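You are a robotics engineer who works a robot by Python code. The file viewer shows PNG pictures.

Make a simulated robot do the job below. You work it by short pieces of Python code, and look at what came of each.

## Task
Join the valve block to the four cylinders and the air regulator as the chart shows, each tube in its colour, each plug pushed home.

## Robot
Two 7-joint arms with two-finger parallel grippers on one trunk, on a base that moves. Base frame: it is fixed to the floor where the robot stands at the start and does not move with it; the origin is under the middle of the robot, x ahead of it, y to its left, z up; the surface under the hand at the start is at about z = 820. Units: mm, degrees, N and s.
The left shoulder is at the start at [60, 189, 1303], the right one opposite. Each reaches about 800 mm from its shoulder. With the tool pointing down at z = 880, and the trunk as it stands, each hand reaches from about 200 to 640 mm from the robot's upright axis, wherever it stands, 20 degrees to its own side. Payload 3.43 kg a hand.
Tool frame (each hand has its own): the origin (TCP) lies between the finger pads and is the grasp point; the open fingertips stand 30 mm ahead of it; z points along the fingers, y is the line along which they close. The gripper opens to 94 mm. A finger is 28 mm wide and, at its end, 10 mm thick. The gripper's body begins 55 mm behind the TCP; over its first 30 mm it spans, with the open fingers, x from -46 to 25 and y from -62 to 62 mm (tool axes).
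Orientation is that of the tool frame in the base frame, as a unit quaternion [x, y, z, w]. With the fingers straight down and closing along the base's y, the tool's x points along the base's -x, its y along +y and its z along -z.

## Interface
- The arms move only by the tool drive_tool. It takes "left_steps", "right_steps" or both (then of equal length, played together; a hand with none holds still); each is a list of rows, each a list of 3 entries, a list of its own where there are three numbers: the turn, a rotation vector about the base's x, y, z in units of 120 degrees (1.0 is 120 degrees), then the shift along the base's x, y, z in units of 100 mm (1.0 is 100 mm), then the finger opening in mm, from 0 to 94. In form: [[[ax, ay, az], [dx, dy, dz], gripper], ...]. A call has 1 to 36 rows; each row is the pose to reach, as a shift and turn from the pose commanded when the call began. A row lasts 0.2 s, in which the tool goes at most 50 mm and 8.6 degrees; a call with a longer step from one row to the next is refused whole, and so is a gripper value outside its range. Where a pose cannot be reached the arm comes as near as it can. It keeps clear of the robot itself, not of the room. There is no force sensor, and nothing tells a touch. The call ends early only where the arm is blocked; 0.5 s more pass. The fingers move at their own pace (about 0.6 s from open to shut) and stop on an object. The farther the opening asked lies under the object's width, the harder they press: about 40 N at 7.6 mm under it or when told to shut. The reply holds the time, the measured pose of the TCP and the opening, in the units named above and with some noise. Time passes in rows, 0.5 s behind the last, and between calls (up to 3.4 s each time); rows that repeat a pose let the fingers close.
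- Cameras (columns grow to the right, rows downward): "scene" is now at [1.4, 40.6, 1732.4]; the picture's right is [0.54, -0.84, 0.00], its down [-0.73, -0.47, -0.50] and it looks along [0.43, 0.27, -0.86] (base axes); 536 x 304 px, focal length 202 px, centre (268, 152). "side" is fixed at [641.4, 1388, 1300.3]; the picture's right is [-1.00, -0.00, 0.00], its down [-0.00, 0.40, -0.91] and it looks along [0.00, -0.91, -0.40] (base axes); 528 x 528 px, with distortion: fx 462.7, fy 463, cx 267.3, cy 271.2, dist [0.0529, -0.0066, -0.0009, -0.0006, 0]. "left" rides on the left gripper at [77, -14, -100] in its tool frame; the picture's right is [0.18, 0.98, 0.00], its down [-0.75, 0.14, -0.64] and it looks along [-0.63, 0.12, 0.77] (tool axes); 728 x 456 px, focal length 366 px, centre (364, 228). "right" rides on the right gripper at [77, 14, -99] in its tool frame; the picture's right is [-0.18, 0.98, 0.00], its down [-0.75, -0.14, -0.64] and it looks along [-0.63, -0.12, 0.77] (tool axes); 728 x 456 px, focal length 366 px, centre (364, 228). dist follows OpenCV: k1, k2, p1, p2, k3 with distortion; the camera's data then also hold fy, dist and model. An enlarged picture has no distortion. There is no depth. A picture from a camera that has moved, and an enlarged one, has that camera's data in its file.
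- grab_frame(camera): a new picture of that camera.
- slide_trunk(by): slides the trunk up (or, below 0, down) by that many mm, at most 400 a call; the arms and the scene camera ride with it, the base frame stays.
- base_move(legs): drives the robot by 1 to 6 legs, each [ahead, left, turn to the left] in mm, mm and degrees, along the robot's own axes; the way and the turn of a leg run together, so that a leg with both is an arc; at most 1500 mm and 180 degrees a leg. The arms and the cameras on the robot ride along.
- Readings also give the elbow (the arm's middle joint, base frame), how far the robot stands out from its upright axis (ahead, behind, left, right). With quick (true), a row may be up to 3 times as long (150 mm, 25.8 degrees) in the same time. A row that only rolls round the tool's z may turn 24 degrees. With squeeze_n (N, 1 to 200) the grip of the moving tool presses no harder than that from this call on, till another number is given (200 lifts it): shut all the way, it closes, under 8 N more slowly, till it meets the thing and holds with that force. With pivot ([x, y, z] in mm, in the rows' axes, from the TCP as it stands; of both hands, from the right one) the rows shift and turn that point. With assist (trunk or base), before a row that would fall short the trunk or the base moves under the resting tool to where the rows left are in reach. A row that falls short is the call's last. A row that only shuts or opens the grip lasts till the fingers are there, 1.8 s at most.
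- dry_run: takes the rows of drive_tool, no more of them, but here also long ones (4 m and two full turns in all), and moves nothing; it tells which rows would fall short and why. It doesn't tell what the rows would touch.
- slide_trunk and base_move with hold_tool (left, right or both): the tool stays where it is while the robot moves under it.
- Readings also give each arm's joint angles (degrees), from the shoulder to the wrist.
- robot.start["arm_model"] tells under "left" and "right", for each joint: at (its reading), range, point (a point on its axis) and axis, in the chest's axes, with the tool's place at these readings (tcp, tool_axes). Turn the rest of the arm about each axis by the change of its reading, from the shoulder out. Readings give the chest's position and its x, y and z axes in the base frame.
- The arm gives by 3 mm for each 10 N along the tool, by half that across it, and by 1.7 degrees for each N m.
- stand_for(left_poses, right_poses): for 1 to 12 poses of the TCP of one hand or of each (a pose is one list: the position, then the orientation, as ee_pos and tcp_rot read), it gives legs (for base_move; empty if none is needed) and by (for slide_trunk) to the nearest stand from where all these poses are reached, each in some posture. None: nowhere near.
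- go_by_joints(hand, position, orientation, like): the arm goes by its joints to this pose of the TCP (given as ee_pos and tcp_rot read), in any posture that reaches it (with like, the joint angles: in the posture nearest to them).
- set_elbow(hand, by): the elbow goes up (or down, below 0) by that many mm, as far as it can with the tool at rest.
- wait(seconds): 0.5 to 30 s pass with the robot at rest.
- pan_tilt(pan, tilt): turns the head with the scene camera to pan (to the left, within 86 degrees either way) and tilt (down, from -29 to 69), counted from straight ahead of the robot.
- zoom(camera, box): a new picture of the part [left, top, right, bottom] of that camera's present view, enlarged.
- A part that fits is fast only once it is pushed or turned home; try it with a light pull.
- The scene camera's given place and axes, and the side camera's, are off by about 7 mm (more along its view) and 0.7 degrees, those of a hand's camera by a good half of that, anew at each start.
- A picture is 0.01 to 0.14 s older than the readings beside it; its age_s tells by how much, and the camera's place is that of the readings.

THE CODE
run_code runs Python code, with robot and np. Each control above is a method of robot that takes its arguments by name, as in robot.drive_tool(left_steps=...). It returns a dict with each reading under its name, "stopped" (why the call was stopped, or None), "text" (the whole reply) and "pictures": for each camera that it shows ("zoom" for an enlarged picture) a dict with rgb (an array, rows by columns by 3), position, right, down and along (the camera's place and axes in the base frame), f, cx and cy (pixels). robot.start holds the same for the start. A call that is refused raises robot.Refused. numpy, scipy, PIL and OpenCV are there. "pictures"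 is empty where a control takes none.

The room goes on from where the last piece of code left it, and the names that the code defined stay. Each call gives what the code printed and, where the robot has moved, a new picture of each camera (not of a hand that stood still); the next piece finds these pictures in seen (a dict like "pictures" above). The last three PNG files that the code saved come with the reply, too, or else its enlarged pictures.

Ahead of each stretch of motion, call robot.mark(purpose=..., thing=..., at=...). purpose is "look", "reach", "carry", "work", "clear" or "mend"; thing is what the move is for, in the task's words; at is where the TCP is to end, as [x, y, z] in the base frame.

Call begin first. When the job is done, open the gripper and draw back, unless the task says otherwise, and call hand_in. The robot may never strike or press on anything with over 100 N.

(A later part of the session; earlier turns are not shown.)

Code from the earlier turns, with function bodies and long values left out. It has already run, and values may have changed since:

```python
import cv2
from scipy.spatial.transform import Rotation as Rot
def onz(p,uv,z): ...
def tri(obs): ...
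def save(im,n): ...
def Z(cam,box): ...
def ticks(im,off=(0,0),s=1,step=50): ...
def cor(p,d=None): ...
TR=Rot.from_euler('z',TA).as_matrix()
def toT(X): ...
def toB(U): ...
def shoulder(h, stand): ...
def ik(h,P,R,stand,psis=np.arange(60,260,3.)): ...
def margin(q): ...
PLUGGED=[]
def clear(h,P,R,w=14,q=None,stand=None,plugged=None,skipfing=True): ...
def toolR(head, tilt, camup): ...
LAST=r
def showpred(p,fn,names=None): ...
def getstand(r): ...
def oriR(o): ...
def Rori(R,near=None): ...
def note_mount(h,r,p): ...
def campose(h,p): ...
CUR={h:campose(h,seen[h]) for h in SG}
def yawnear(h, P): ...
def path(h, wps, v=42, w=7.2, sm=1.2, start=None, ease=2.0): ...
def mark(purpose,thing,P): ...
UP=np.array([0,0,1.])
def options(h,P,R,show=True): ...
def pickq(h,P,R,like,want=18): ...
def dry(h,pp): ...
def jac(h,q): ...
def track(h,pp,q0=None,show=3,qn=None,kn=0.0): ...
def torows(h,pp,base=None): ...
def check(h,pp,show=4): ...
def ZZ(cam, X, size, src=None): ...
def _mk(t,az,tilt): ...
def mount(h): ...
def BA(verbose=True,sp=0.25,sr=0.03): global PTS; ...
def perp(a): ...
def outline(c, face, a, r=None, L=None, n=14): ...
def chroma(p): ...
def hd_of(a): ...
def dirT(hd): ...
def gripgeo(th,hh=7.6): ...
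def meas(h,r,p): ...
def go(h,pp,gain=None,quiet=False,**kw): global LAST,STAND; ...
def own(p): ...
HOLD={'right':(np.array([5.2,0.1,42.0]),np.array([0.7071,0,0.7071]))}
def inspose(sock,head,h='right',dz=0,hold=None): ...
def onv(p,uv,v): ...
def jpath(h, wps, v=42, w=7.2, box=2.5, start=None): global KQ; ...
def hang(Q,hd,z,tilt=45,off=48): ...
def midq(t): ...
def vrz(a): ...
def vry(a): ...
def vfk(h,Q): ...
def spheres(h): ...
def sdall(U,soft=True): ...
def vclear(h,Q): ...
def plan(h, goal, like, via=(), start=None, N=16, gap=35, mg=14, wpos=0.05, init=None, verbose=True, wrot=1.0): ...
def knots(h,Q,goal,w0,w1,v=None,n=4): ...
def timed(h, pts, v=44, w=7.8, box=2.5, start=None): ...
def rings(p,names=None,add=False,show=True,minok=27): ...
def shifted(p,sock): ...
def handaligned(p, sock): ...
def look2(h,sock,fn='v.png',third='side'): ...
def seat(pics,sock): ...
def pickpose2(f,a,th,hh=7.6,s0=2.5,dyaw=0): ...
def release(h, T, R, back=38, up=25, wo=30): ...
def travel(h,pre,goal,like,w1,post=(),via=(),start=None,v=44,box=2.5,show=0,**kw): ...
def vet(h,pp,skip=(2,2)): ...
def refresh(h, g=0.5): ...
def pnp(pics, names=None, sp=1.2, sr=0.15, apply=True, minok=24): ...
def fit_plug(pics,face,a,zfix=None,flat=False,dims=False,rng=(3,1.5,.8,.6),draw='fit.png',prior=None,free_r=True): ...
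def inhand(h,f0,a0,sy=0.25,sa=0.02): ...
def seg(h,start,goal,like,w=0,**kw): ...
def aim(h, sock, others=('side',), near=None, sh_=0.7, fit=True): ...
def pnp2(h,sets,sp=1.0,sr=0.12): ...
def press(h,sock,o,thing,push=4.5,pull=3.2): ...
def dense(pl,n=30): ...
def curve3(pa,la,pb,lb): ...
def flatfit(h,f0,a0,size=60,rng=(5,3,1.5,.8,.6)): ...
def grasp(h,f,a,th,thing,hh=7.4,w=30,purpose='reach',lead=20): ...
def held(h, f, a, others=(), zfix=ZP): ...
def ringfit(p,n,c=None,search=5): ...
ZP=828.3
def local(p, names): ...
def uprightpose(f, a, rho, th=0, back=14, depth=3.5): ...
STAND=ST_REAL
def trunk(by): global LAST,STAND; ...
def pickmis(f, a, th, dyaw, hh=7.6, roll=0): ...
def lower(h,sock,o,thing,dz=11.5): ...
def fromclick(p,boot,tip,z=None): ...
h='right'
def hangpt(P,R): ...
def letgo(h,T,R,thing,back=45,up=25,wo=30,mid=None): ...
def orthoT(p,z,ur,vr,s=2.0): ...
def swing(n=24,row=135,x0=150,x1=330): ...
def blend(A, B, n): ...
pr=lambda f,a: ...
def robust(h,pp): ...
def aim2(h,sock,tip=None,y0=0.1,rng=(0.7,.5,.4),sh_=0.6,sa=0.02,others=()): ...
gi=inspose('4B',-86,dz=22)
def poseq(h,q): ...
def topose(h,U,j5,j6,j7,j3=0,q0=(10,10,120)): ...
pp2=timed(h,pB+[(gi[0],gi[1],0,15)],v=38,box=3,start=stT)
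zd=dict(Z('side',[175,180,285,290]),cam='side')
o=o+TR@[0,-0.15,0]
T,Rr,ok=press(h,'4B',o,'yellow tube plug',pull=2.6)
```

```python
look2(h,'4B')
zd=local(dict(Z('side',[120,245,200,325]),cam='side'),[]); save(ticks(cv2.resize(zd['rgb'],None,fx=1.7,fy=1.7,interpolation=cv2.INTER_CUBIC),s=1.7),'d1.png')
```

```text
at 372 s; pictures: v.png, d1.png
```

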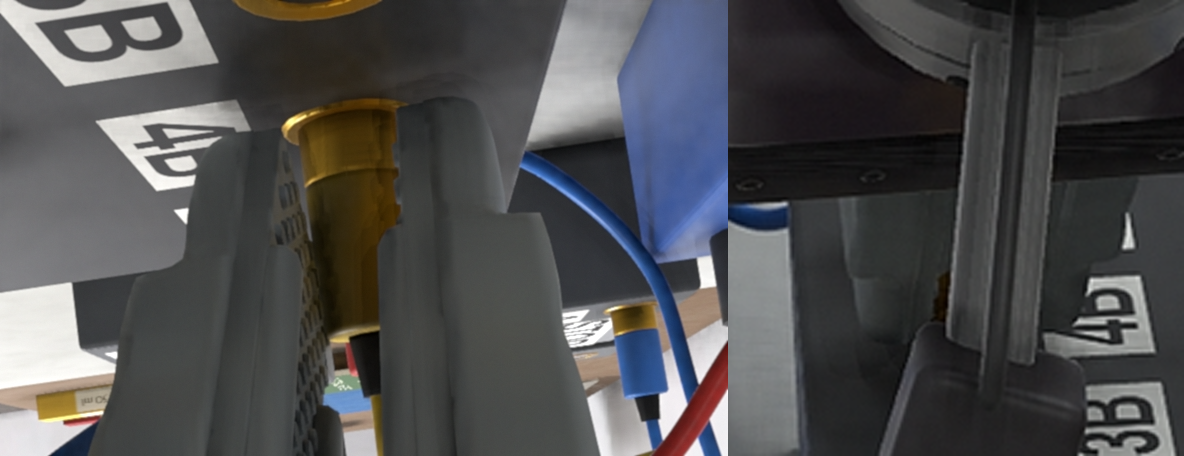

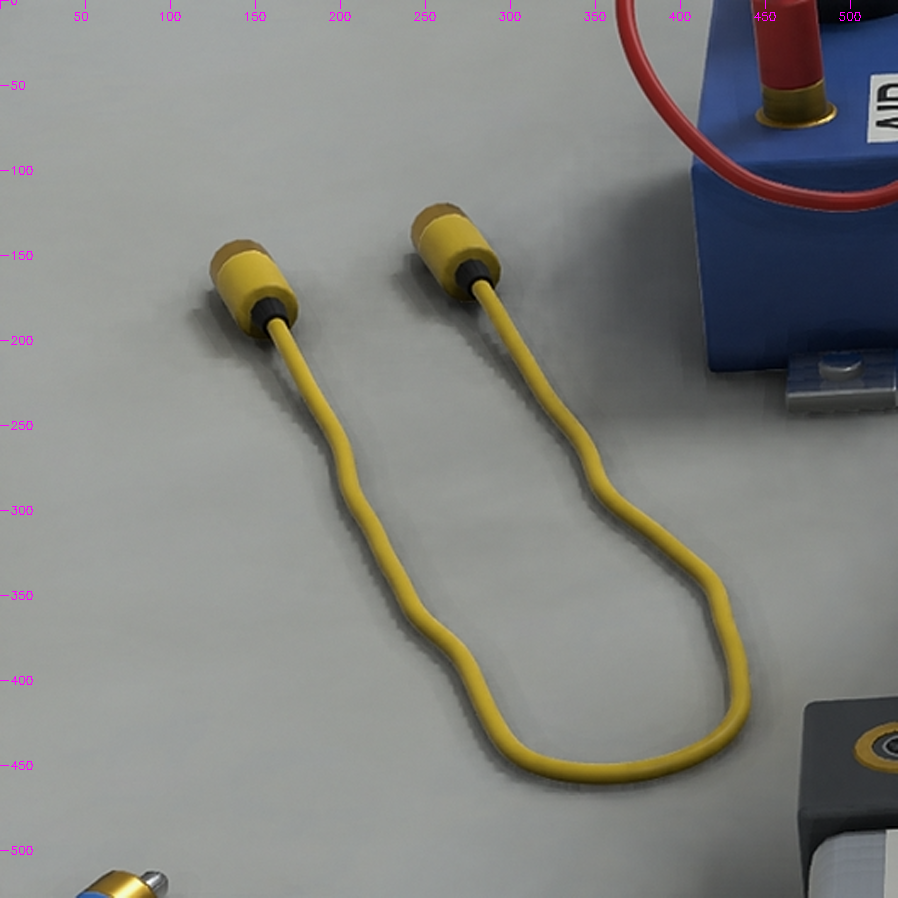

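```python
PLUGGED.append('4B')
FY1,AY1,b,qq=fit_plug([zd],toB((611,466,ZP)),dirT(-72),zfix=ZP,flat=True,rng=(6,4,2,1.2)); print(toT(FY1),hd_of(AY1),b,qq)
def rollto(f,a,th,rho,hh):
    best=None
    for sg in (1,-1):
        x=pickmis(f,a,th,0,hh,sg*rho)
        if best is None or (x[1][:,2]@TR)[0]>(best[1][:,2]@TR)[0]: best=x
    return best
def bestany(h,P,R,stand,sg=None):
    q=ik(h,P,R,stand,np.arange(60,240,2.))
    if sg is not None and len(q): q=q[q[:,5]*sg>0]
    if not len(q): return None,-99
    m=margin(q); return q[m.argmax()],m.max()
print(STAND,toT(shoulder('right',STAND)),toT(shoulder('left',STAND)),LAST['trunk travel left (down, up)'],LAST['stands out'])
for dz in (0,-40):
  st=tuple(STAND[:3])+(STAND[3]+dz,)
  for th in (44,35,28,22):
    row=[]
    for rho in (0,5,10,15):
        Pp,Rp,_=rollto(FY1,AY1,th,rho,6.5); q1,m1=bestany(h,Pp,Rp,st,1); q2,m2=bestany(h,Pp,Rp,st,-1); row.append((round(m1),round(m2)))
    print(dz,th,row,None if q1 is None else q1.round())
```

```text
[611.  465.5 828.3] -70.63665633712225 [np.float64(-0.27)] (39, 0.29)
(242.6, 393.9, 6.9, 1237.2) [  10.7  463.4 1237.2] [   8.7  841.  1237.2] [-809.0, 181.0] [518.0, 257.0, 558.0, 278.0]
0 44 [(-99, -99), (-99, -99), (-1, 24), (5, 29)] [-17.  95.   3.  38. -64.  50. -40.]
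0 35 [(-99, -99), (-3, 18), (8, 31), (16, 36)] [-14.  93.  -6.  52. -61.  39. -42.]
0 28 [(-99, -99), (2, 19), (14, 25), (22, 35)] [-11.  87.   2.  51. -53.  33. -50.]
0 22 [(-99, -99), (4, 11), (18, 18), (26, 26)] [ -9.  86.   0.  53. -43.  28. -61.]
-40 44 [(-99, -99), (-5, 23), (2, 34), (6, 32)] [-17.  85.   6.  47. -66.  49. -37.]
-40 35 [(-99, -99), (2, 28), (9, 34), (16, 37)] [-14.  82.   2.  56. -61.  39. -42.]
-40 28 [(-99, -99), (5, 21), (14, 27), (22, 35)] [-11.  79.   3.  58. -53.  33. -50.]
-40 22 [(-99, -99), (6, 12), (18, 18), (25, 25)] [ -9.  74.  13.  51. -41.  30. -63.]
at 372 s; pictures: fit.png
```

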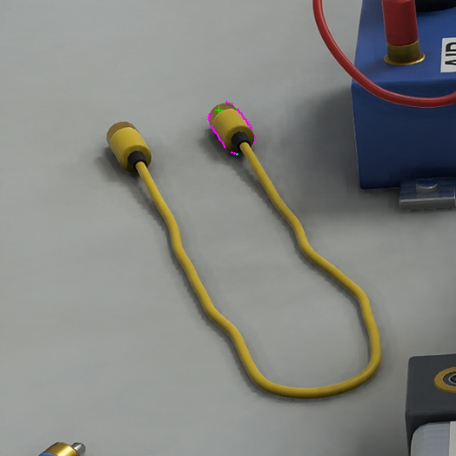

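```python
FY1a,AY1a,b,qq=fit_plug([zd],toB((655,482,ZP)),dirT(-72),zfix=ZP,flat=True,rng=(6,4,2,1.2),draw=None); print(toT(FY1a),hd_of(AY1a),b,qq)
for nm,(f_,a_) in dict(b=(FY1,AY1),a=(FY1a,AY1a)).items():
  for th in (44,35,28,20,10):
    for rho in (5,10,15,20):
        Pp,Rp,_=rollto(f_,a_,th,rho,6.0); q1,m1=bestany(h,Pp,Rp,STAND,1); q2,m2=bestany(h,Pp,Rp,STAND,-1)
        if max(m1,m2)>2: c=clear(h,Pp,Rp,22); print(nm,th,rho,round(m1),round(m2),c)
```

```text
[654.1 481.1 828.3] -70.37720432081007 [np.float64(-0.25)] (39, 0.43)
b 44 10 -1 23 {'fing': (5, 'air'), 'body': (-6, 'pAIR'), 'cam': (58, 'pAIR'), 'wrist': (35, 'pAIR')}
b 44 15 5 30 {'fing': (2, 'air'), 'body': (-8, 'air'), 'cam': (52, 'pAIR'), 'wrist': (29, 'pAIR')}
b 44 20 10 24 {'fing': (-1, 'air'), 'body': (-10, 'air'), 'cam': (45, 'knob'), 'wrist': (24, 'pAIR')}
b 35 5 -3 19 {'fing': (13, 'air'), 'body': (0, 'pAIR'), 'cam': (64, 'knob'), 'wrist': (38, 'pAIR')}
b 35 10 8 32 {'fing': (9, 'air'), 'body': (-7, 'pAIR'), 'cam': (56, 'knob'), 'wrist': (32, 'pAIR')}
b 35 15 16 36 {'fing': (4, 'air'), 'body': (-4, 'pAIR'), 'cam': (49, 'knob'), 'wrist': (26, 'pAIR')}
b 35 20 20 28 {'fing': (0, 'air'), 'body': (-5, 'air'), 'cam': (42, 'knob'), 'wrist': (22, 'pAIR')}
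b 28 5 2 19 {'fing': (15, 'air'), 'body': (-1, 'pAIR'), 'cam': (63, 'knob'), 'wrist': (39, 'pAIR')}
b 28 10 14 25 {'fing': (11, 'air'), 'body': (-5, 'pAIR'), 'cam': (55, 'knob'), 'wrist': (34, 'pAIR')}
b 28 15 22 35 {'fing': (7, 'air'), 'body': (-2, 'pAIR'), 'cam': (47, 'knob'), 'wrist': (28, 'pAIR')}
b 28 20 27 35 {'fing': (4, 'air'), 'body': (-1, 'pAIR'), 'cam': (40, 'knob'), 'wrist': (23, 'pAIR')}
b 20 5 5 9 {'fing': (18, 'air'), 'body': (-1, 'pAIR'), 'cam': (62, 'knob'), 'wrist': (41, 'pAIR')}
b 20 10 17 15 {'fing': (13, 'air'), 'body': (-4, 'pAIR'), 'cam': (52, 'knob'), 'wrist': (35, 'pAIR')}
b 20 15 26 23 {'fing': (9, 'air'), 'body': (-5, 'pAIR'), 'cam': (43, 'knob'), 'wrist': (29, 'pAIR')}
b 20 20 35 36 {'fing': (5, 'air'), 'body': (-4, 'pAIR'), 'cam': (35, 'knob'), 'wrist': (23, 'pAIR')}
b 10 10 17 -4 {'fing': (17, 'air'), 'body': (4, 'pAIR'), 'cam': (50, 'knob'), 'wrist': (41, 'pAIR')}
b 10 15 27 -3 {'fing': (12, 'air'), 'body': (-2, 'knob'), 'cam': (41, 'knob'), 'wrist': (35, 'pAIR')}
b 10 20 37 -1 {'fing': (7, 'air'), 'body': (-8, 'knob'), 'cam': (32, 'knob'), 'wrist': (30, 'pAIR')}
a 35 20 9 17 {'fing': (37, 'air'), 'body': (9, 'air'), 'cam': (52, 'knob'), 'wrist': (35, 'pAIR')}
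a 28 20 18 23 {'fing': (39, 'air'), 'body': (13, 'air'), 'cam': (52, 'knob'), 'wrist': (31, 'pAIR')}
a 20 20 22 15 {'fing': (43, 'air'), 'body': (15, 'air'), 'cam': (54, 'knob'), 'wrist': (35, 'pAIR')}
a 10 20 22 -7 {'fing': (47, 'air'), 'body': (19, 'pAIR'), 'cam': (57, 'knob'), 'wrist': (41, 'pAIR')}
at 372 s; pictures: none, as the robot has not moved
```

```python
pts=[(161,188),(185,232),(205,280),(240,350),(270,385),(300,440),(330,453),(365,456),(400,448),(430,428),(437,400),(425,350),(395,320),(352,280),(320,230),(283,168)]
X=np.array([toT(onz(cor(zd),uv,823)) for uv in pts]); print(X.round(1)); print(np.r_[0,np.cumsum(np.linalg.norm(np.diff(X,axis=0),axis=1))].round())
r=letgo(h,T,Rr,'yellow tube plug in 4B',back=45,up=28,wo=26)
zs=dict(Z('scene',[300,120,476,230]),cam='scene'); save(ticks(cv2.resize(zs['rgb'],None,fx=2,fy=2,interpolation=cv2.INTER_CUBIC),s=2),'s1.png')
```

```text
[[644.9 500.  823. ]
 [631.2 541.5 823. ]
 [619.4 583.6 823. ]
 [601.5 640.5 823. ]
 [589.  667.6 823. ]
 [575.9 707.1 823. ]
 [565.7 717.  823. ]
 [554.5 720.4 823. ]
 [543.7 716.5 823. ]
 [534.8 704.3 823. ]
 [533.3 685.3 823. ]
 [538.9 648.5 823. ]
 [550.3 624.2 823. ]
 [567.2 590.2 823. ]
 [581.8 546.1 823. ]
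 [600.4 486.9 823. ]]
[  0.  44.  87. 147. 177. 218. 233. 244. 256. 271. 290. 327. 354. 392. 439. 501.]
DRY: every row is in reach
t 373.9 at [417.9 610.8 963.2] err [ 2.6 -1.  -0.8] [-0.05, -0.12, 0.07] grip 26.8 q [-36.  67.   8.  69. 140. -70. -31.] chest z 1235.3 []
at 374 s; pictures: scene, right, side, s1.png
```

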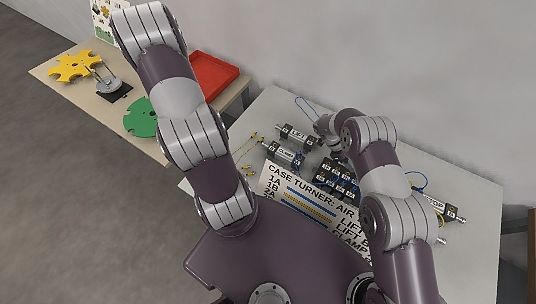

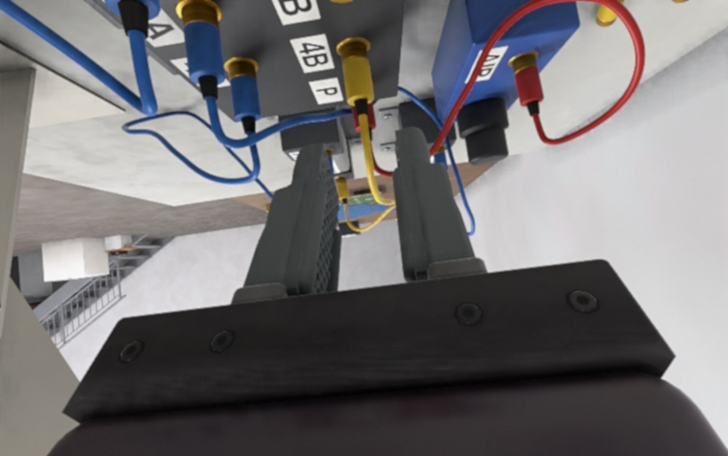

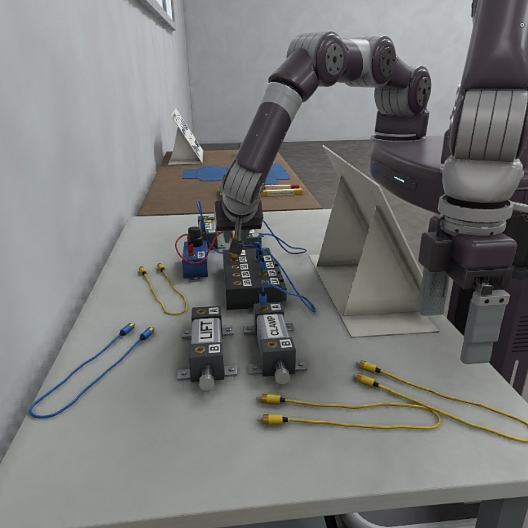

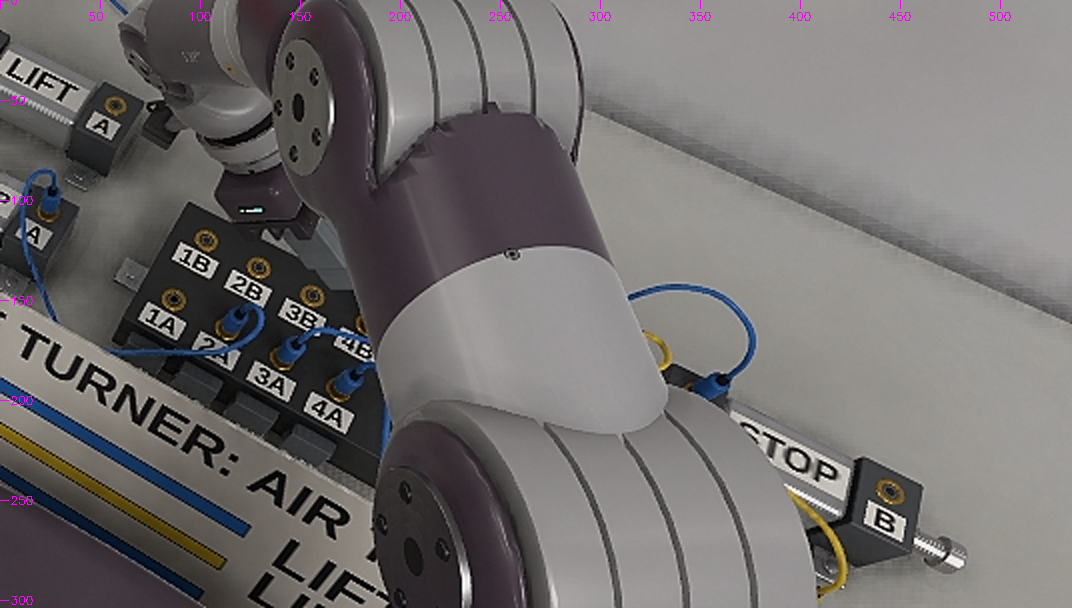

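```python
def tubepose(U,hd,tilt,camup,zc=820.0):
    R=toolR(hd,tilt,camup); c=np.array([-14.5 if camup else 14.5,0,30]); return toB((U[0],U[1],zc))-R@c,R
for hd in (-20,-10,0,10):
  for tilt in (25,32,40):
    for cu in (False,True):
        Pp,Rp=tubepose((554,720),hd,tilt,cu); op=options(h,Pp,Rp,show=False)
        if op:
            k=max(op,key=lambda k:margin(op[k])); c=clear(h,Pp,Rp,22,op[k],STAND); print(hd,tilt,cu,op[k].round(),round(margin(op[k])),min(c.values()),c['cam'])
```

```text
-20 25 False [-31.  90.   6.  35. -32.  38.  75.] 17 (26, 'lift') (34, 'lift')
-20 25 True [ -31.   90.    6.   35.  -32.   38. -105.] 17 (26, 'lift') (136, 'lift')
-20 32 False [-34.  87.   7.  42. 130. -34. -86.] 33 (17, 'lift') (22, 'lift')
-20 32 True [-34.  87.   7.  42. 130. -34.  94.] 33 (17, 'lift') (127, 'lift')
-20 40 False [-36.  85.  13.  42. 112. -35. -68.] 39 (9, 'lift') (14, 'clamp')
-20 40 True [-36.  85.  13.  42. 112. -35. 112.] 39 (9, 'lift') (118, 'lift')
-10 25 False [-30.  85.  10.  39. -33.  31.  67.] 24 (24, 'lift') (38, 'lift')
-10 25 True [ -30.   85.   10.   39.  -33.   31. -113.] 24 (24, 'lift') (134, 'lift')
-10 32 False [-32.  81.  14.  45. 124. -26. -89.] 40 (18, 'lift') (27, 'block')
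-10 32 True [-32.  81.  14.  45. 124. -26.  91.] 40 (18, 'lift') (127, 'lift')
-10 40 False [-34.  78.  22.  44. 100. -27. -64.] 42 (9, 'lift') (10, 'clamp')
-10 40 True [-34.  78.  22.  44. 100. -27. 116.] 42 (9, 'lift') (120, 'lift')
0 25 False [-29.  84.   6.  48. -32.  23.  57.] 32 (27, 'lift') (34, 'block')
0 25 True [ -29.   84.    6.   48.  -32.   23. -123.] 32 (27, 'lift') (133, 'lift')
0 32 False [-30.  76.  21.  45. 121. -18. -96.] 43 (20, 'block') (20, 'block')
0 32 True [-30.  76.  21.  45. 121. -18.  84.] 43 (21, 'lift') (128, 'lift')
0 40 False [-32.  74.  24.  49.  81. -20. -55.] 47 (2, 'block') (2, 'block')
0 40 True [-32.  74.  24.  49.  81. -20. 125.] 47 (16, 'lift') (122, 'lift')
10 25 False [-27.  79.  16.  43. -23.  19.  38.] 36 (32, 'lift') (34, 'block')
10 25 True [ -27.   83.    6.   51.  -25.   18. -140.] 32 (32, 'lift') (132, 'lift')
10 32 False [ -28.   74.   23.   47.  119.  -11. -103.] 45 (20, 'block') (20, 'block')
10 32 True [-28.  74.  23.  47. 119. -11.  77.] 45 (29, 'lift') (128, 'lift')
10 40 False [-29.  71.  28.  51.  57. -15. -41.] 49 (2, 'block') (2, 'block')
10 40 True [ -29.   69.   35.   44. -116.   14.  -48.] 41 (16, 'block') (125, 'lift')
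at 374 s; pictures: none, as the robot has not moved
```

```python
Pp,Rp=tubepose((553,720),0,34,True); hov=(Pp+36*UP,Rp)
pp=travel(h,[],(Pp+70*UP,Rp),[-30,66,18,55,122,-20,85],24,post=[(hov[0],Rp,24,22)],via=[toB((450,670,985))],N=12,gap=45,show=1)
check(h,pp,show=0)
if vet(h,pp) and robust(h,pp):
    mark('reach','bend of the far yellow tube, to fetch it',hov[0]); r=go(h,pp,gain=0.8)
```

```text
plan cost 241 end q [-31.  54.  53.  24. 136. -25.  68.] margin 20.0 clear 42.0
[[418. 611. 963. -36.  68.   5.  72. 139. -70. -31.]
 [438. 645. 975. -37.  62.  12.  65. 142. -64. -16.]
 [455. 666. 973. -36.  57.  20.  59. 144. -58.  -0.]
 [477. 684. 963. -35.  54.  29.  52. 144. -51.  16.]
 [502. 698. 949. -34.  53.  37.  44. 142. -42.  33.]
 [526. 710. 934. -33.  53.  45.  35. 140. -33.  50.]
 [548. 720. 923. -31.  54.  53.  24. 136. -25.  68.]]
rows 20 min margin 21 worst (37, 0, ('fing', (37, 'p3A')))
rows 20 end q [-31.  66.  29.  47. 115. -19.  91.] margin 21.0 clear 44.0 row 2 sphere 0
DRY: every row is in reach
[([115.0, -19.0, 91.0], 1.08, 10), ([124.0, -20.0, 81.0], 1.07, 9), ([143.0, -28.0, 61.0], 1.18, 6)]
t 378.9 at [548.  719.8 889. ] err [-0.3 -0.3  0.1] [-0.05, 0.05, 0.12] grip 24.4 q [-31.  66.  30.  45. 116. -19.  90.] chest z 1235.4 []
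at 379 s; pictures: scene, right, side
```

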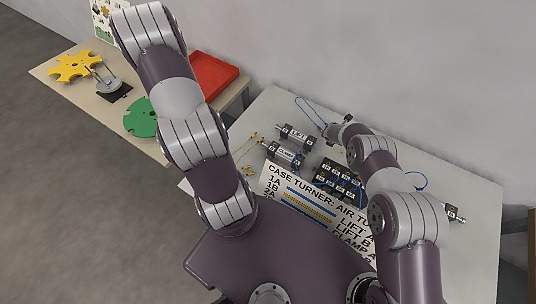

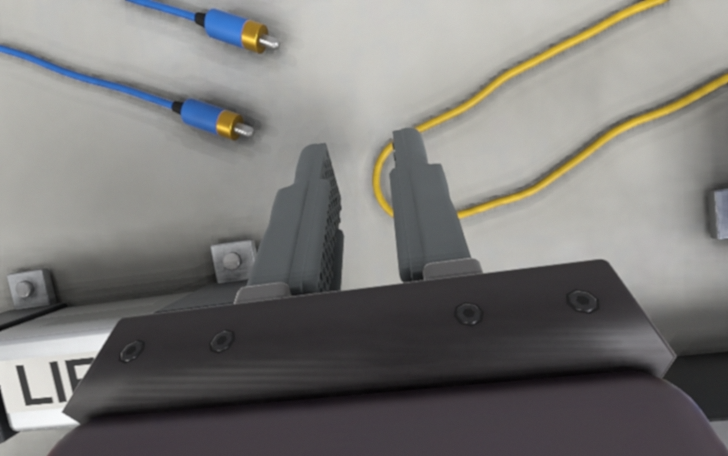

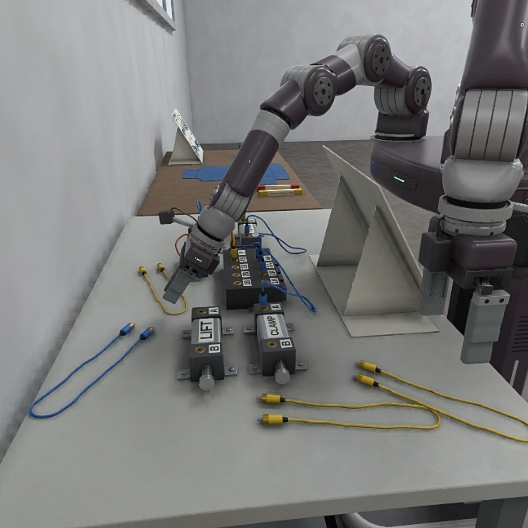

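```python
p=own(dict(refresh(h),cam=h))
zz=own(dict(Z('right',[300,110,490,230]),cam='right')); save(ticks(zz['rgb']),'z1.png')
for uv in [(390,147),(380,162),(377,178),(381,197),(392,212)]: print(uv,toT(onz(cor(p),uv,823)).round(1))
fb,ab=fromclick(p,(173,106),(254,132)); FB1b,AB1b=flatfit(h,fb,ab,size=70)
fb,ab=fromclick(p,(195,18),(279,45)); FB1a,AB1a=flatfit(h,fb,ab,size=70)
zq=ZZ('side',CUR[h][0]-30*UP,70); save(zq['rgb'],'d1.png')
```

```text
settled [0.4 0.7 0.6]
(390, 147) [575.7 709.2 823. ]
(380, 162) [569.  715.4 823. ]
(377, 178) [561.1 718.2 823. ]
(381, 197) [550.9 717.6 823. ]
(392, 212) [542.3 713.  823. ]
click length 46.1 [614.6 819.  828.3] -116.4
plug [597.8 786.5 828.3] -117.7 [np.float64(-0.15)] (40, 0.81)
click length 46.2 [655.2 798.  828.3] -117.3
plug [638.3 765.1 828.3] -117.8 [np.float64(-0.18)] (40, 0.56)
at 379 s; pictures: z1.png, fit.png, d1.png
```

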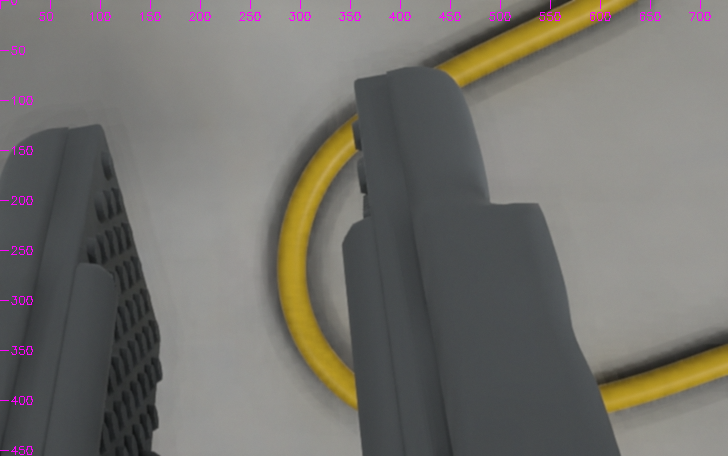

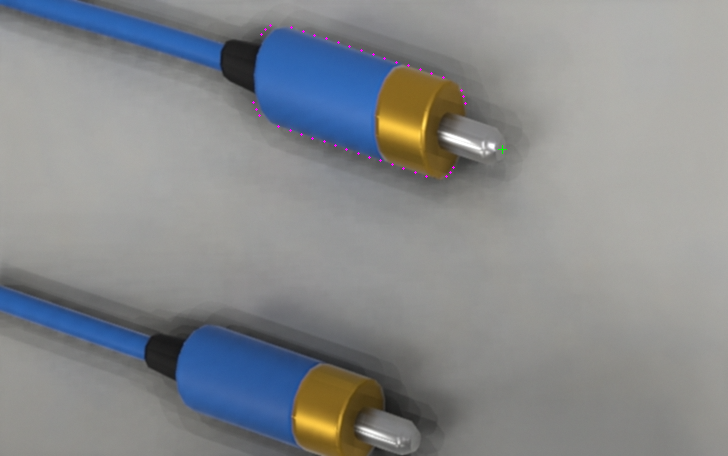

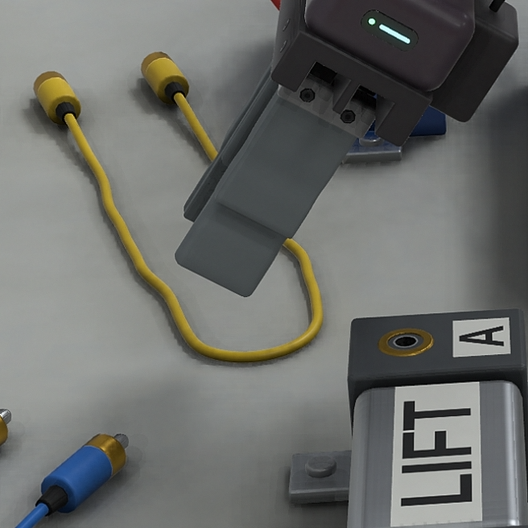

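```python
Pp,Rp=tubepose((555,718.2),0,34,True,zc=819.6)
pp=timed(h,[(Pp+15*UP,Rp,22),(Pp,Rp,20,10)],v=18,box=1.5)+[(Pp,Rp,0)]
if 'every row' in dry(h,pp)['text']:
    mark('reach','bend of the far yellow tube, to fetch it',Pp); r=go(h,pp,gain=0.4)
```

```text
DRY: every row is in reach
t 380.6 at [550.9 718.6 853. ] err [1.6 1.  1.1] [-0.01, -0.12, 0.06] grip 1.9 q [-31.  74.  28.  40. 115. -19.  90.] chest z 1235.3 []
at 381 s; pictures: scene, right, side
```

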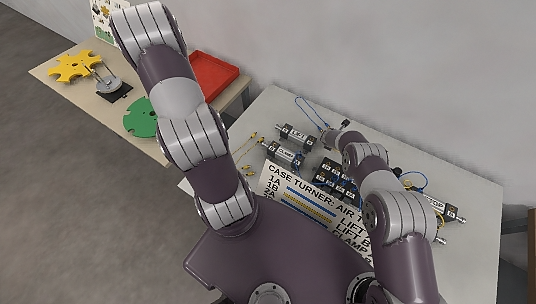

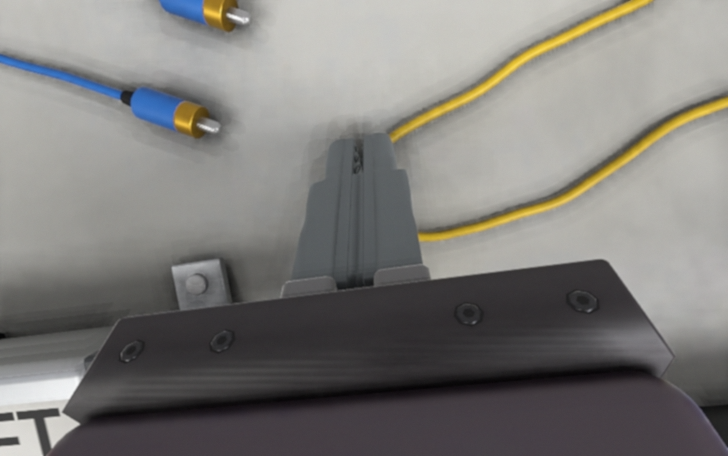

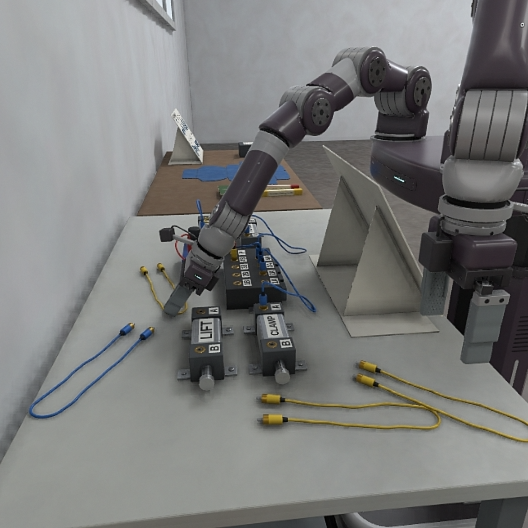

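```python
zq=ZZ('side',CUR[h][0]-30*UP,50); zz=own(dict(Z('right',[300,110,490,230]),cam='right'))
save(np.concatenate([zz['rgb'],zq['rgb'][36:492]],1),'d1.png')
for U,o in [((555,745,1000),[36,3,15]),((550,735,1130),[38,5,30]),((520,660,1280),[42,8,50]),((450,400,1290),[42,-5,75]),((300,170,1260),[28,-25,90]),((140,120,1140),[15,-20,90]),((140,120,1120),[10,-25,90]),((150,110,1120),[15,-30,90]),((380,130,880),[25,-15,90])]:
    print(U,o); options(h,toB(U),oriR(o))
```

```text
(555, 745, 1000) [36, 3, 15]
   (1, -1, -1) [ -32.   59.   10.   69.  -61.   18. -107.] psi 138 m 36 (105, 'lift')
   (-1, 1, 1) [-32.  53.  22.  60. 124. -19.  67.] psi 136 m 40 (105, 'lift')
(550, 735, 1130) [38, 5, 30]
   (1, -1, -1) [ -31.   43.    6.   79.  -43.   22. -142.] psi 128 m 30 (172, 'wall')
   (-1, 1, 1) [-31.  43.   6.  79. 137. -22.  38.] psi 128 m 27 (172, 'wall')
(520, 660, 1280) [42, 8, 50]
   (1, -1, 1) [-24.  -7.  71.  35. -14.  41. 162.] psi 98 m 10 (200, 'wall')
   (-1, 1, -1) [-24.  24.  -3.  96. 156. -24.  -7.] psi 116 m 8 (200, 'wall')
(450, 400, 1290) [42, -5, 75]
   (1, 1, 1) [  9.  -1.   8. 112.   5.  18.  92.] psi 120 m 17 (258, 'chart')
(300, 170, 1260) [28, -25, 90]
   (1, 1, 1) [ 47.  -5.  14. 115.  10.  19.  34.] psi 124 m 13 (241, 'chart')
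(140, 120, 1140) [15, -20, 90]
   (1, 1, -1) [ 75.   7.  13. 126.  40.  14. -22.] psi 146 m 21 (216, 'chest')
   (-1, -1, 1) [  75.    7.   13.  126. -140.  -14.  158.] psi 146 m 14 (216, 'chest')
(140, 120, 1120) [10, -25, 90]
   (1, 1, 1) [ 70.   2.  25. 123.  14.   3.   6.] psi 150 m 20 (198, 'chart')
   (1, 1, -1) [ 70.   8.  15. 129.  36.   1. -15.] psi 152 m 18 (198, 'chart')
   (-1, -1, 1) [ 70.  19.  -4. 139. -40.  -1.  61.] psi 154 m 8 (198, 'chart')
(150, 110, 1120) [15, -30, 90]
   (1, 1, -1) [  71.   -0.   31.  121.  143.    7. -122.] psi 152 m 18 (195, 'chest')
   (-1, -1, 1) [ 71.   5.  22. 127. -29.  -8.  49.] psi 154 m 20 (195, 'chest')
(380, 130, 880) [25, -15, 90]
   (1, 1, 1) [45. 35. 84. 25. 42. 10.  5.] psi 144 m 11 (41, 'pTURNB')
   (1, 1, -1) [ 45.  43.  57.  56. 123.   8. -77.] psi 156 m 38 (41, 'pTURNB')
   (-1, -1, 1) [ 45.  51.  37.  74. -33. -12.  79.] psi 162 m 58 (41, 'pTURNB')
   (-1, -1, -1) [  45.   35.   91.   14. -149.  -13. -163.] psi 140 m 4 (41, 'pTURNB')
at 385 s; pictures: d1.png
```

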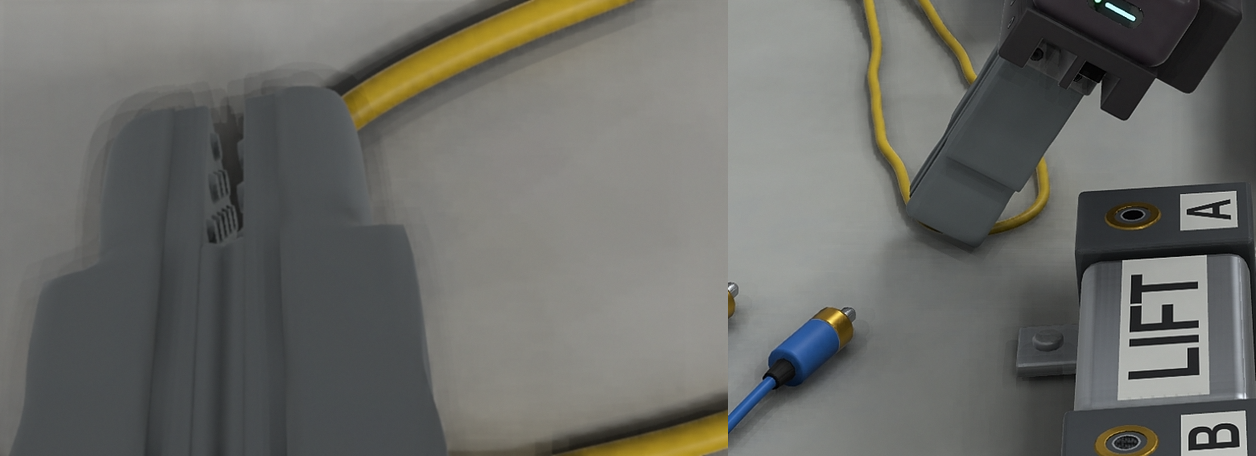

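```python
P,R=CUR[h]; q=np.array(LAST['right_joint angles'])
gL1,q1=topose(h,(560,742,1040),100,-10,98,j3=20,q0=(-31,50,65))
gL2,q2=topose(h,(560,720,1150),80,3,108,j3=15,q0=(-31,40,70))
gL3,q3=topose(h,(525,650,1290),42,22,118,j3=8,q0=(-24,15,90))
gC1,q4=topose(h,(440,390,1295),10,27,85,j3=8,q0=(9,0,110))
gC2,q5=topose(h,(290,170,1255),18,26,25,j3=12,q0=(47,-5,115))
for o_ in ([8,-8,90],[5,-12,90],[12,-5,90]):
    print(o_); options(h,toB((135,115,1125)),oriR(o_))
for o_ in ([15,0,90],[10,-8,90],[20,10,90]):
    print(o_); options(h,toB((385,125,880)),oriR(o_))
```

```text
[ 560.  742. 1040.] [40. 11.  8.] [-30.  47.  20.  71. 100. -10.  98.]
[ 560.  720. 1150.] [42. 22. 17.] [-24.  34.  15.  83.  80.   3. 108.]
[ 525.  650. 1290.] [40. 27. 43.] [-14.  17.   8.  92.  42.  22. 118.]
[ 440.  390. 1295.] [37. -3. 76.] [ 12.  -0.   8. 109.  10.  27.  85.]
[ 290.  170. 1255.] [ 27. -19.  91.] [ 51.  -3.  12. 114.  18.  26.  25.]
[8, -8, 90]
   (1, 1, 1) [ 74.  15.  10. 117.  11.  28.   7.] psi 142 m 27 (232, 'chest')
[5, -12, 90]
   (1, 1, 1) [ 71.   9.  18. 114.   2.  25.  17.] psi 142 m 27 (229, 'chest')
[12, -5, 90]
   (1, 1, 1) [77.  0. 39. 97. 17. 37.  1.] psi 136 m 18 (233, 'chest')
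   (1, 1, -1) [ 77.  19.   6. 118.  20.  32.  -3.] psi 142 m 23 (233, 'chest')
[15, 0, 90]
   (1, 1, 1) [47. 67.  9. 76. 32. 21. 14.] psi 152 m 34 (52, 'turnrod')
   (-1, -1, -1) [  47.   58.   31.   59. -152.  -24. -161.] psi 148 m 11 (52, 'turnrod')
[10, -8, 90]
   (1, 1, 1) [43. 61. 20. 71.  3. 15. 44.] psi 152 m 40 (53, 'turnrod')
[20, 10, 90]
   (1, 1, 1) [51. 68. 15. 65. 41. 34.  4.] psi 148 m 21 (46, 'turnrod')
   (-1, -1, -1) [  51.   55.   61.   16. -150.  -47. -162.] psi 132 m 10 (46, 'turnrod')
at 385 s; pictures: none, as the robot has not moved
```

```python
gL2,q2=topose(h,(560,730,1150),84,0,106,j3=15,q0=(-31,40,70))
pre=[(P+12*UP,R,0,14),(P+45*UP+TR@[1,8,0],R,0,28)]
qq_=track(h,[x[:3] for x in pre],show=0)[-1]
p1,st1=seg(h,(pre[-1][0],R,0,qq_),gL1,q1,N=5); p1=[x[:3]+(32,) for x in p1]
p2,st2=seg(h,st1,gL2,q2,N=4); p2=[x[:3]+(16,) for x in p2]
pp=timed(h,pre+p1+p2,box=3); check(h,pp,show=3)
if vet(h,pp) and robust(h,pp):
    mark('carry','far yellow tube, fetched to where its plugs can be gripped',gL2[0]); r=go(h,pp,gain=0.8)
    zd=dict(Z('side',[90,130,290,330]),cam='side'); save(cv2.resize(zd['rgb'],None,fx=1.7,fy=1.7,interpolation=cv2.INTER_CUBIC),'d1.png')
```

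```text
[ 560.  730. 1150.] [43. 21. 16.] [-26.  35.  15.  82.  84.   0. 106.]
plan cost 19 end q [-30.  43.  31.  62. 112. -11.  86.] margin 48.0 clear 62.0
plan cost 5615 end q [ -26.   42.   -1.   92.   -0.   -2. -170.] margin 2.0 clear 140.0
0 [551. 719. 856.] [34.  0.  0.] [-31.  73.  28.  41. 115. -19.  90.] ('body', (23, 'lift'))
3 [554. 728. 914.] [35.  1.  1.] [-31.  63.  29.  48. 117. -18.  88.] ('fing', (54, 'lift'))
6 [ 560.  739. 1007.] [38.  8.  7.] [-30.  47.  32.  58. 115. -13.  85.] ('fing', (119, 'lift'))
9 [ 561.  736. 1042.] [40.  9. 23.] [-30.  43.  29.  64. 109. -12.  73.] ('fing', (150, 'lift'))
12 [ 562.  728. 1045.] [42.  6. 45.] [-30.  44.  26.  67. 100. -15.  59.] ('fing', (156, 'lift'))
15 [ 565.  721. 1052.] [44.  4. 68.] [-30.  45.  22.  71.  93. -17.  43.] ('fing', (159, 'wall'))
18 [ 569.  716. 1059.] [46.  3. 90.] [-30.  46.  20.  73.  86. -20.  27.] ('fing', (158, 'wall'))
21 [ 573.  713. 1069.] [ 49.   2. 113.] [-31.  46.  17.  76.  79. -22.  11.] ('fing', (151, 'wall'))
24 [ 577.  712. 1079.] [ 52.   2. 137.] [-31.  46.  15.  78.  72. -23.  -6.] ('fing', (146, 'wall'))
27 [ 581.  714. 1091.] [ 54.   3. 160.] [-31.  47.  13.  81.  65. -25. -23.] ('fing', (144, 'wall'))
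30 [ 585.  717. 1103.] [  56.    5. -176.] [-30.  47.  11.  82.  58. -25. -40.] ('fing', (141, 'wall'))
33 [ 587.  722. 1113.] [  58.    8. -151.] [-30.  46.  10.  84.  51. -25. -57.] ('fing', (136, 'wall'))
36 [ 588.  728. 1124.] [  59.   11. -127.] [-30.  46.   8.  86.  44. -24. -74.] ('fing', (135, 'wall'))
39 [ 587.  734. 1132.] [  59.   15. -102.] [-29.  45.   7.  87.  36. -23. -91.] ('fing', (139, 'wall'))
42 [ 585.  739. 1140.] [ 57.  18. -77.] [ -28.   45.    6.   88.   29.  -20. -107.] ('fing', (138, 'wall'))
45 [ 580.  742. 1144.] [ 54.  21. -52.] [ -28.   44.    5.   89.   21.  -17. -123.] ('fing', (143, 'wall'))
48 [ 574.  742. 1148.] [ 51.  22. -28.] [ -27.   43.    3.   90.   13.  -12. -140.] ('fing', (151, 'wall'))
51 [ 567.  736. 1149.] [47. 22. -4.] [ -26.   42.    2.   91.    3.   -7. -153.] ('fing', (160, 'wall'))
54 [ 560.  730. 1150.] [43. 21. 15.] [ -26.   41.    2.   91.   -1.   -2. -168.] ('fing', (164, 'wall'))
55 [ 560.  730. 1150.] [43. 21. 16.] [ -26.   41.    2.   91.   -0.   -1. -170.] ('fing', (165, 'wall'))
rows 56 min margin 2 worst (23, 0, ('body', (23, 'lift')))
rows 56 end q [ -26.   41.    2.   91.   -0.   -1. -170.] margin 2.0 clear 31.0 row 2 sphere 0
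DRY: every row is in reach
[([-0.0, -1.0, -170.0], 0.05, 6), ([-8.0, 0.0, -162.0], 0.06, 6), ([0.0, 4.0, -170.0], 0.1, 8)]
t 397.4 at [ 560.5  730.1 1149.9] err [ 0.6  0.1 -0.1] [0.21, 0.01, 0.05] grip 2.2 q [ -26.   41.    3.   90.   -5.   -2. -165.] chest z 1235.3 []
at 398 s; pictures: scene, right, side, d1.png
```

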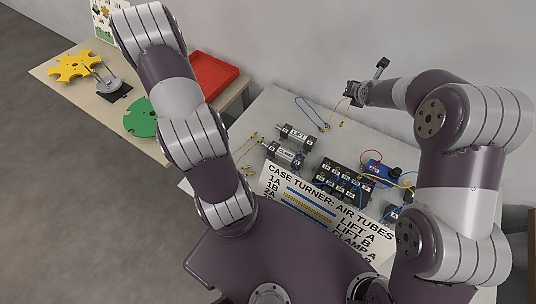

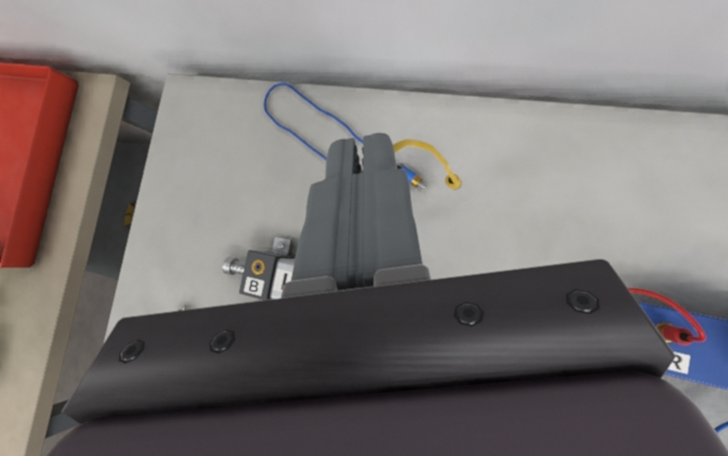

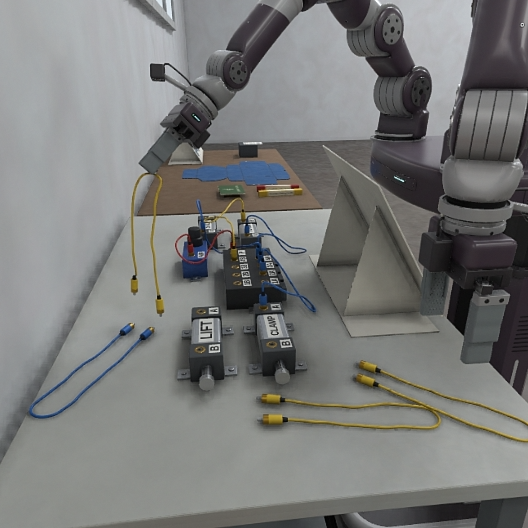

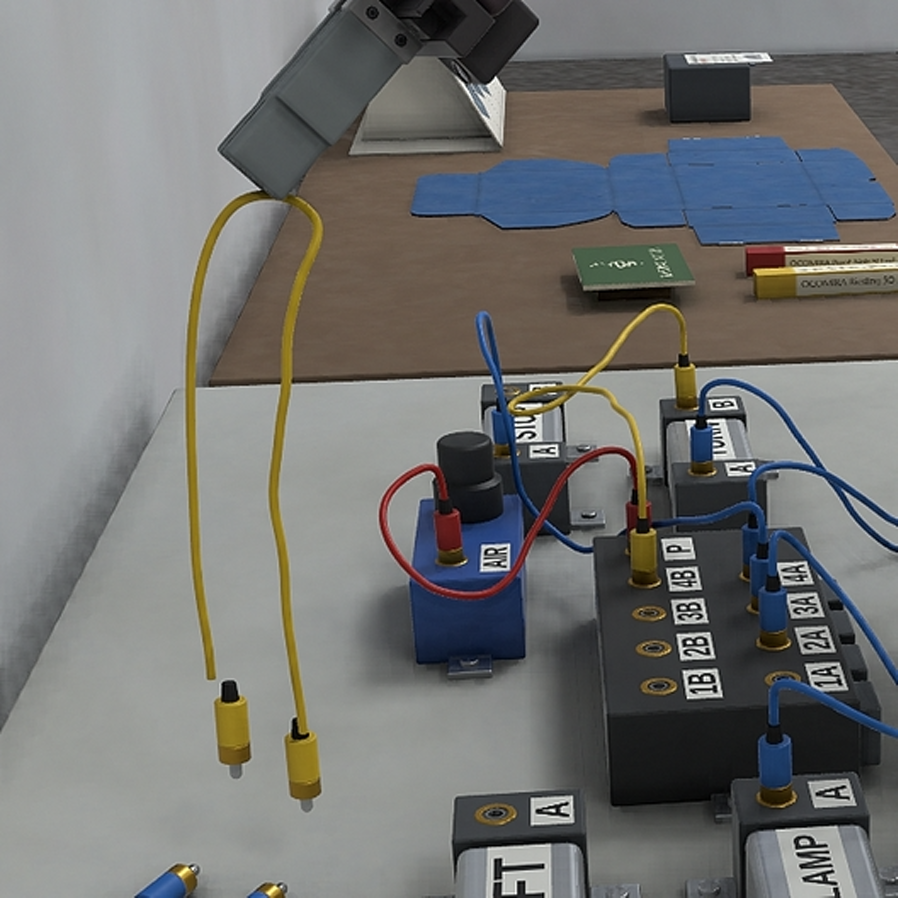

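```python
def sane(h,pp,maxturn=None,maxrows=45):
    Rs=[CUR[h][1]]+[x[1] for x in pp]; tot=sum(Rot.from_matrix(b@a.T).magnitude() for a,b in zip(Rs[:-1],Rs[1:])); d=Rot.from_matrix(Rs[-1]@Rs[0].T).magnitude()
    tot,d=np.degrees(tot),np.degrees(d); okk=tot<(d*1.3+45 if maxturn is None else maxturn) and len(pp)<=maxrows
    print('turn',round(tot),'direct',round(d),'rows',len(pp),'OK' if okk else 'TOO LONG'); return okk
def jknots(h,qs,w,start=None,n=6):
    P0,R0=CUR[h] if start is None else start[:2]; qs=np.array(qs,float)
    s=np.r_[0,np.cumsum(np.linalg.norm(np.diff(qs,axis=0),axis=1))]; from scipy.interpolate import PchipInterpolator
    t=np.linspace(0,s[-1],n*len(qs)); P,R,_,_=vfk(h,PchipInterpolator(s,qs)(t)); dP=P0-P[0]; dR=Rot.from_matrix(R0@R[0].T).as_rotvec(); u=1-t/t[-1]
    return [(P[i]+dP*u[i],Rot.from_rotvec(dR*u[i]).as_matrix()@R[i],w) for i in range(1,len(t))]
q=np.array(LAST['right_joint angles'])
_,qa=topose(h,(540,690,1270),-8,18,-158,j3=5,q0=(-24,20,90))
_,qb=topose(h,(440,390,1305),-12,26,-143,j3=8,q0=(9,0,110))
_,qc=topose(h,(285,170,1265),-20,24,-130,j3=12,q0=(47,-5,115))
gH,qd=topose(h,(135,125,1150),-28,22,-128,j3=14,q0=(70,10,115))
_,qe=topose(h,(385,125,885),-45,22,-95,j3=22,q0=(43,60,70))
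zs=dict(Z('scene',[290,70,400,140]),cam='scene'); zd=dict(Z('side',[90,150,270,330]),cam='side'); save(np.concatenate([ticks(zs['rgb']),ticks(zd['rgb'])[224:]],1),'s1.png')
```

```text
[ 540.  690. 1270.] [43. 16.  9.] [ -24.   24.    5.   88.   -8.   18. -158.]
[ 440.  390. 1305.] [ 38. -11. -35.] [   8.   -2.    8.  109.  -12.   26. -143.]
[ 285.  170. 1265.] [ 20. -30. -77.] [  43.   -5.   12.  116.  -20.   24. -130.]
[ 135.  125. 1150.] [ -1. -21. -92.] [  65.    5.   14.  122.  -28.   22. -128.]
[385. 125. 885.] [  1. -20. -80.] [ 36.  61.  22.  69. -45.  22. -95.]
at 402 s; pictures: s1.png
```

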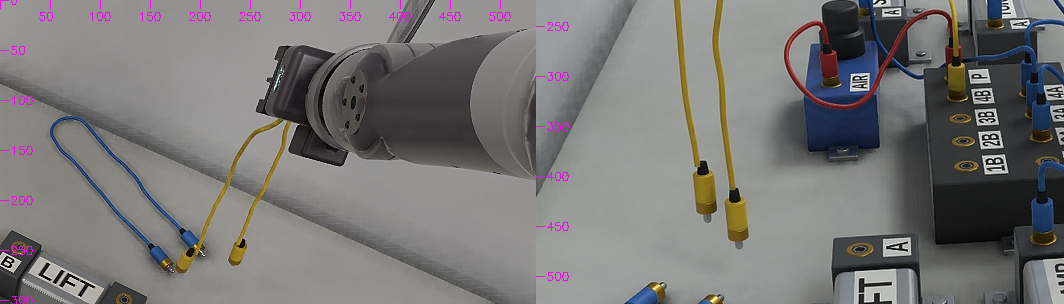

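```python
for s_,d_ in [((181,273),(203,473)),((233,266),(171,445)),((181,273),(171,445)),((233,266),(203,473))]:
    x=tri([(cor(zs),s_),(cor(zd),d_)]); print(toT(x[0]).round(),x[1],((x[0]-CUR[h][0])@TR).round())
print(Rori(CUR[h][1]), (CUR[h][1]@[-14.5,0,30])@TR)
```

```text
[577. 768. 856.] [2.3, 2.3] [  17.   38. -294.]
[608. 724. 860.] [3.1, 3.1] [  47.   -6. -290.]
[586. 766. 868.] [16.3, 16.3] [  25.   36. -282.]
[598. 728. 849.] [17.8, 17.8] [  37.   -2. -301.]
[43.2 21.1 15.8] [ 10.3   7.9 -30.7]
at 402 s; pictures: none, as the robot has not moved
```

```python
_,qa=topose(h,(545,700,1285),-8,18,-158,j3=5,q0=(-24,20,90))
_,qb=topose(h,(435,390,1315),-12,27,-143,j3=8,q0=(9,0,110))
_,qc=topose(h,(285,170,1275),-20,25,-130,j3=12,q0=(47,-5,115))
gH,qd=topose(h,(135,135,1150),-28,22,-128,j3=14,q0=(70,10,115))
pp=timed(h,jknots(h,[q,qa,qb,qc,qd],0),v=40,box=5)
check(h,pp,show=3); okk=vet(h,pp) and robust(h,pp) and sane(h,pp)
ims=[]
for i in range(4): ims.append(cv2.resize(Z('scene',[300,100,390,150])['rgb'],None,fx=.7,fy=.7))
save(np.concatenate(ims,1),'sw.png')
```

```text
[ 545.  700. 1285.] [45. 17.  9.] [ -24.   24.    5.   85.   -8.   18. -158.]
[ 435.  390. 1315.] [ 39. -11. -36.] [   8.   -3.    8.  109.  -12.   27. -143.]
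[ 285.  170. 1275.] [ 20. -31. -77.] [  43.   -6.   12.  115.  -20.   25. -130.]
[ 135.  135. 1150.] [ -1. -21. -91.] [  64.    4.   14.  124.  -28.   22. -128.]
0 [ 561.  730. 1154.] [43. 21. 16.] [ -25.   41.    1.   91.   -7.   -1. -162.] ('fing', (164, 'wall'))
3 [ 556.  719. 1210.] [43. 20. 13.] [ -25.   36.   -2.   92.   -8.    7. -161.] ('fing', (169, 'wall'))
6 [ 539.  669. 1298.] [45. 15.  5.] [ -22.   25.   -6.   95.   -9.   18. -155.] ('fing', (188, 'wall'))
9 [ 509.  573. 1334.] [46.  7. -8.] [ -14.   15.   -7.  103.  -11.   23. -150.] ('fing', (218, 'wall'))
12 [ 468.  465. 1328.] [ 43.  -4. -23.] [  -2.    7.   -6.  112.  -12.   25. -145.] ('fing', (256, 'wall'))
15 [ 422.  360. 1311.] [ 37. -14. -41.] [  12.    3.   -5.  118.  -14.   26. -140.] ('body', (267, 'chart'))
18 [ 366.  260. 1296.] [ 30. -23. -60.] [  27.    1.   -4.  121.  -17.   25. -134.] ('body', (261, 'chart'))
21 [ 290.  180. 1271.] [ 20. -29. -75.] [  42.    1.   -2.  124.  -21.   24. -130.] ('body', (267, 'chart'))
24 [ 204.  140. 1214.] [  8. -28. -86.] [  55.    4.    1.  127.  -24.   22. -128.] ('arm', (237, 'chest'))
27 [ 146.  134. 1161.] [  0. -22. -90.] [  62.    8.    5.  129.  -28.   21. -127.] ('arm', (212, 'chest'))
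29 [ 135.  135. 1150.] [ -1. -21. -91.] [  64.    9.    6.  129.  -29.   21. -127.] ('arm', (207, 'chest'))
rows 30 min margin 9 worst (164, 0, ('fing', (164, 'wall')))
rows 30 end q [  64.    9.    6.  129.  -29.   21. -127.] margin 9.0 clear 89.0 row 13 sphere 13
DRY: every row is in reach
[([-29.0, 21.0, -127.0], 0.1, 4), ([-24.0, 26.0, -133.0], 0.09, 4), ([-20.0, 30.0, -137.0], 0.08, 7)]
turn 116 direct 111 rows 30 OK
at 409 s; pictures: scene, side, sw.png
```

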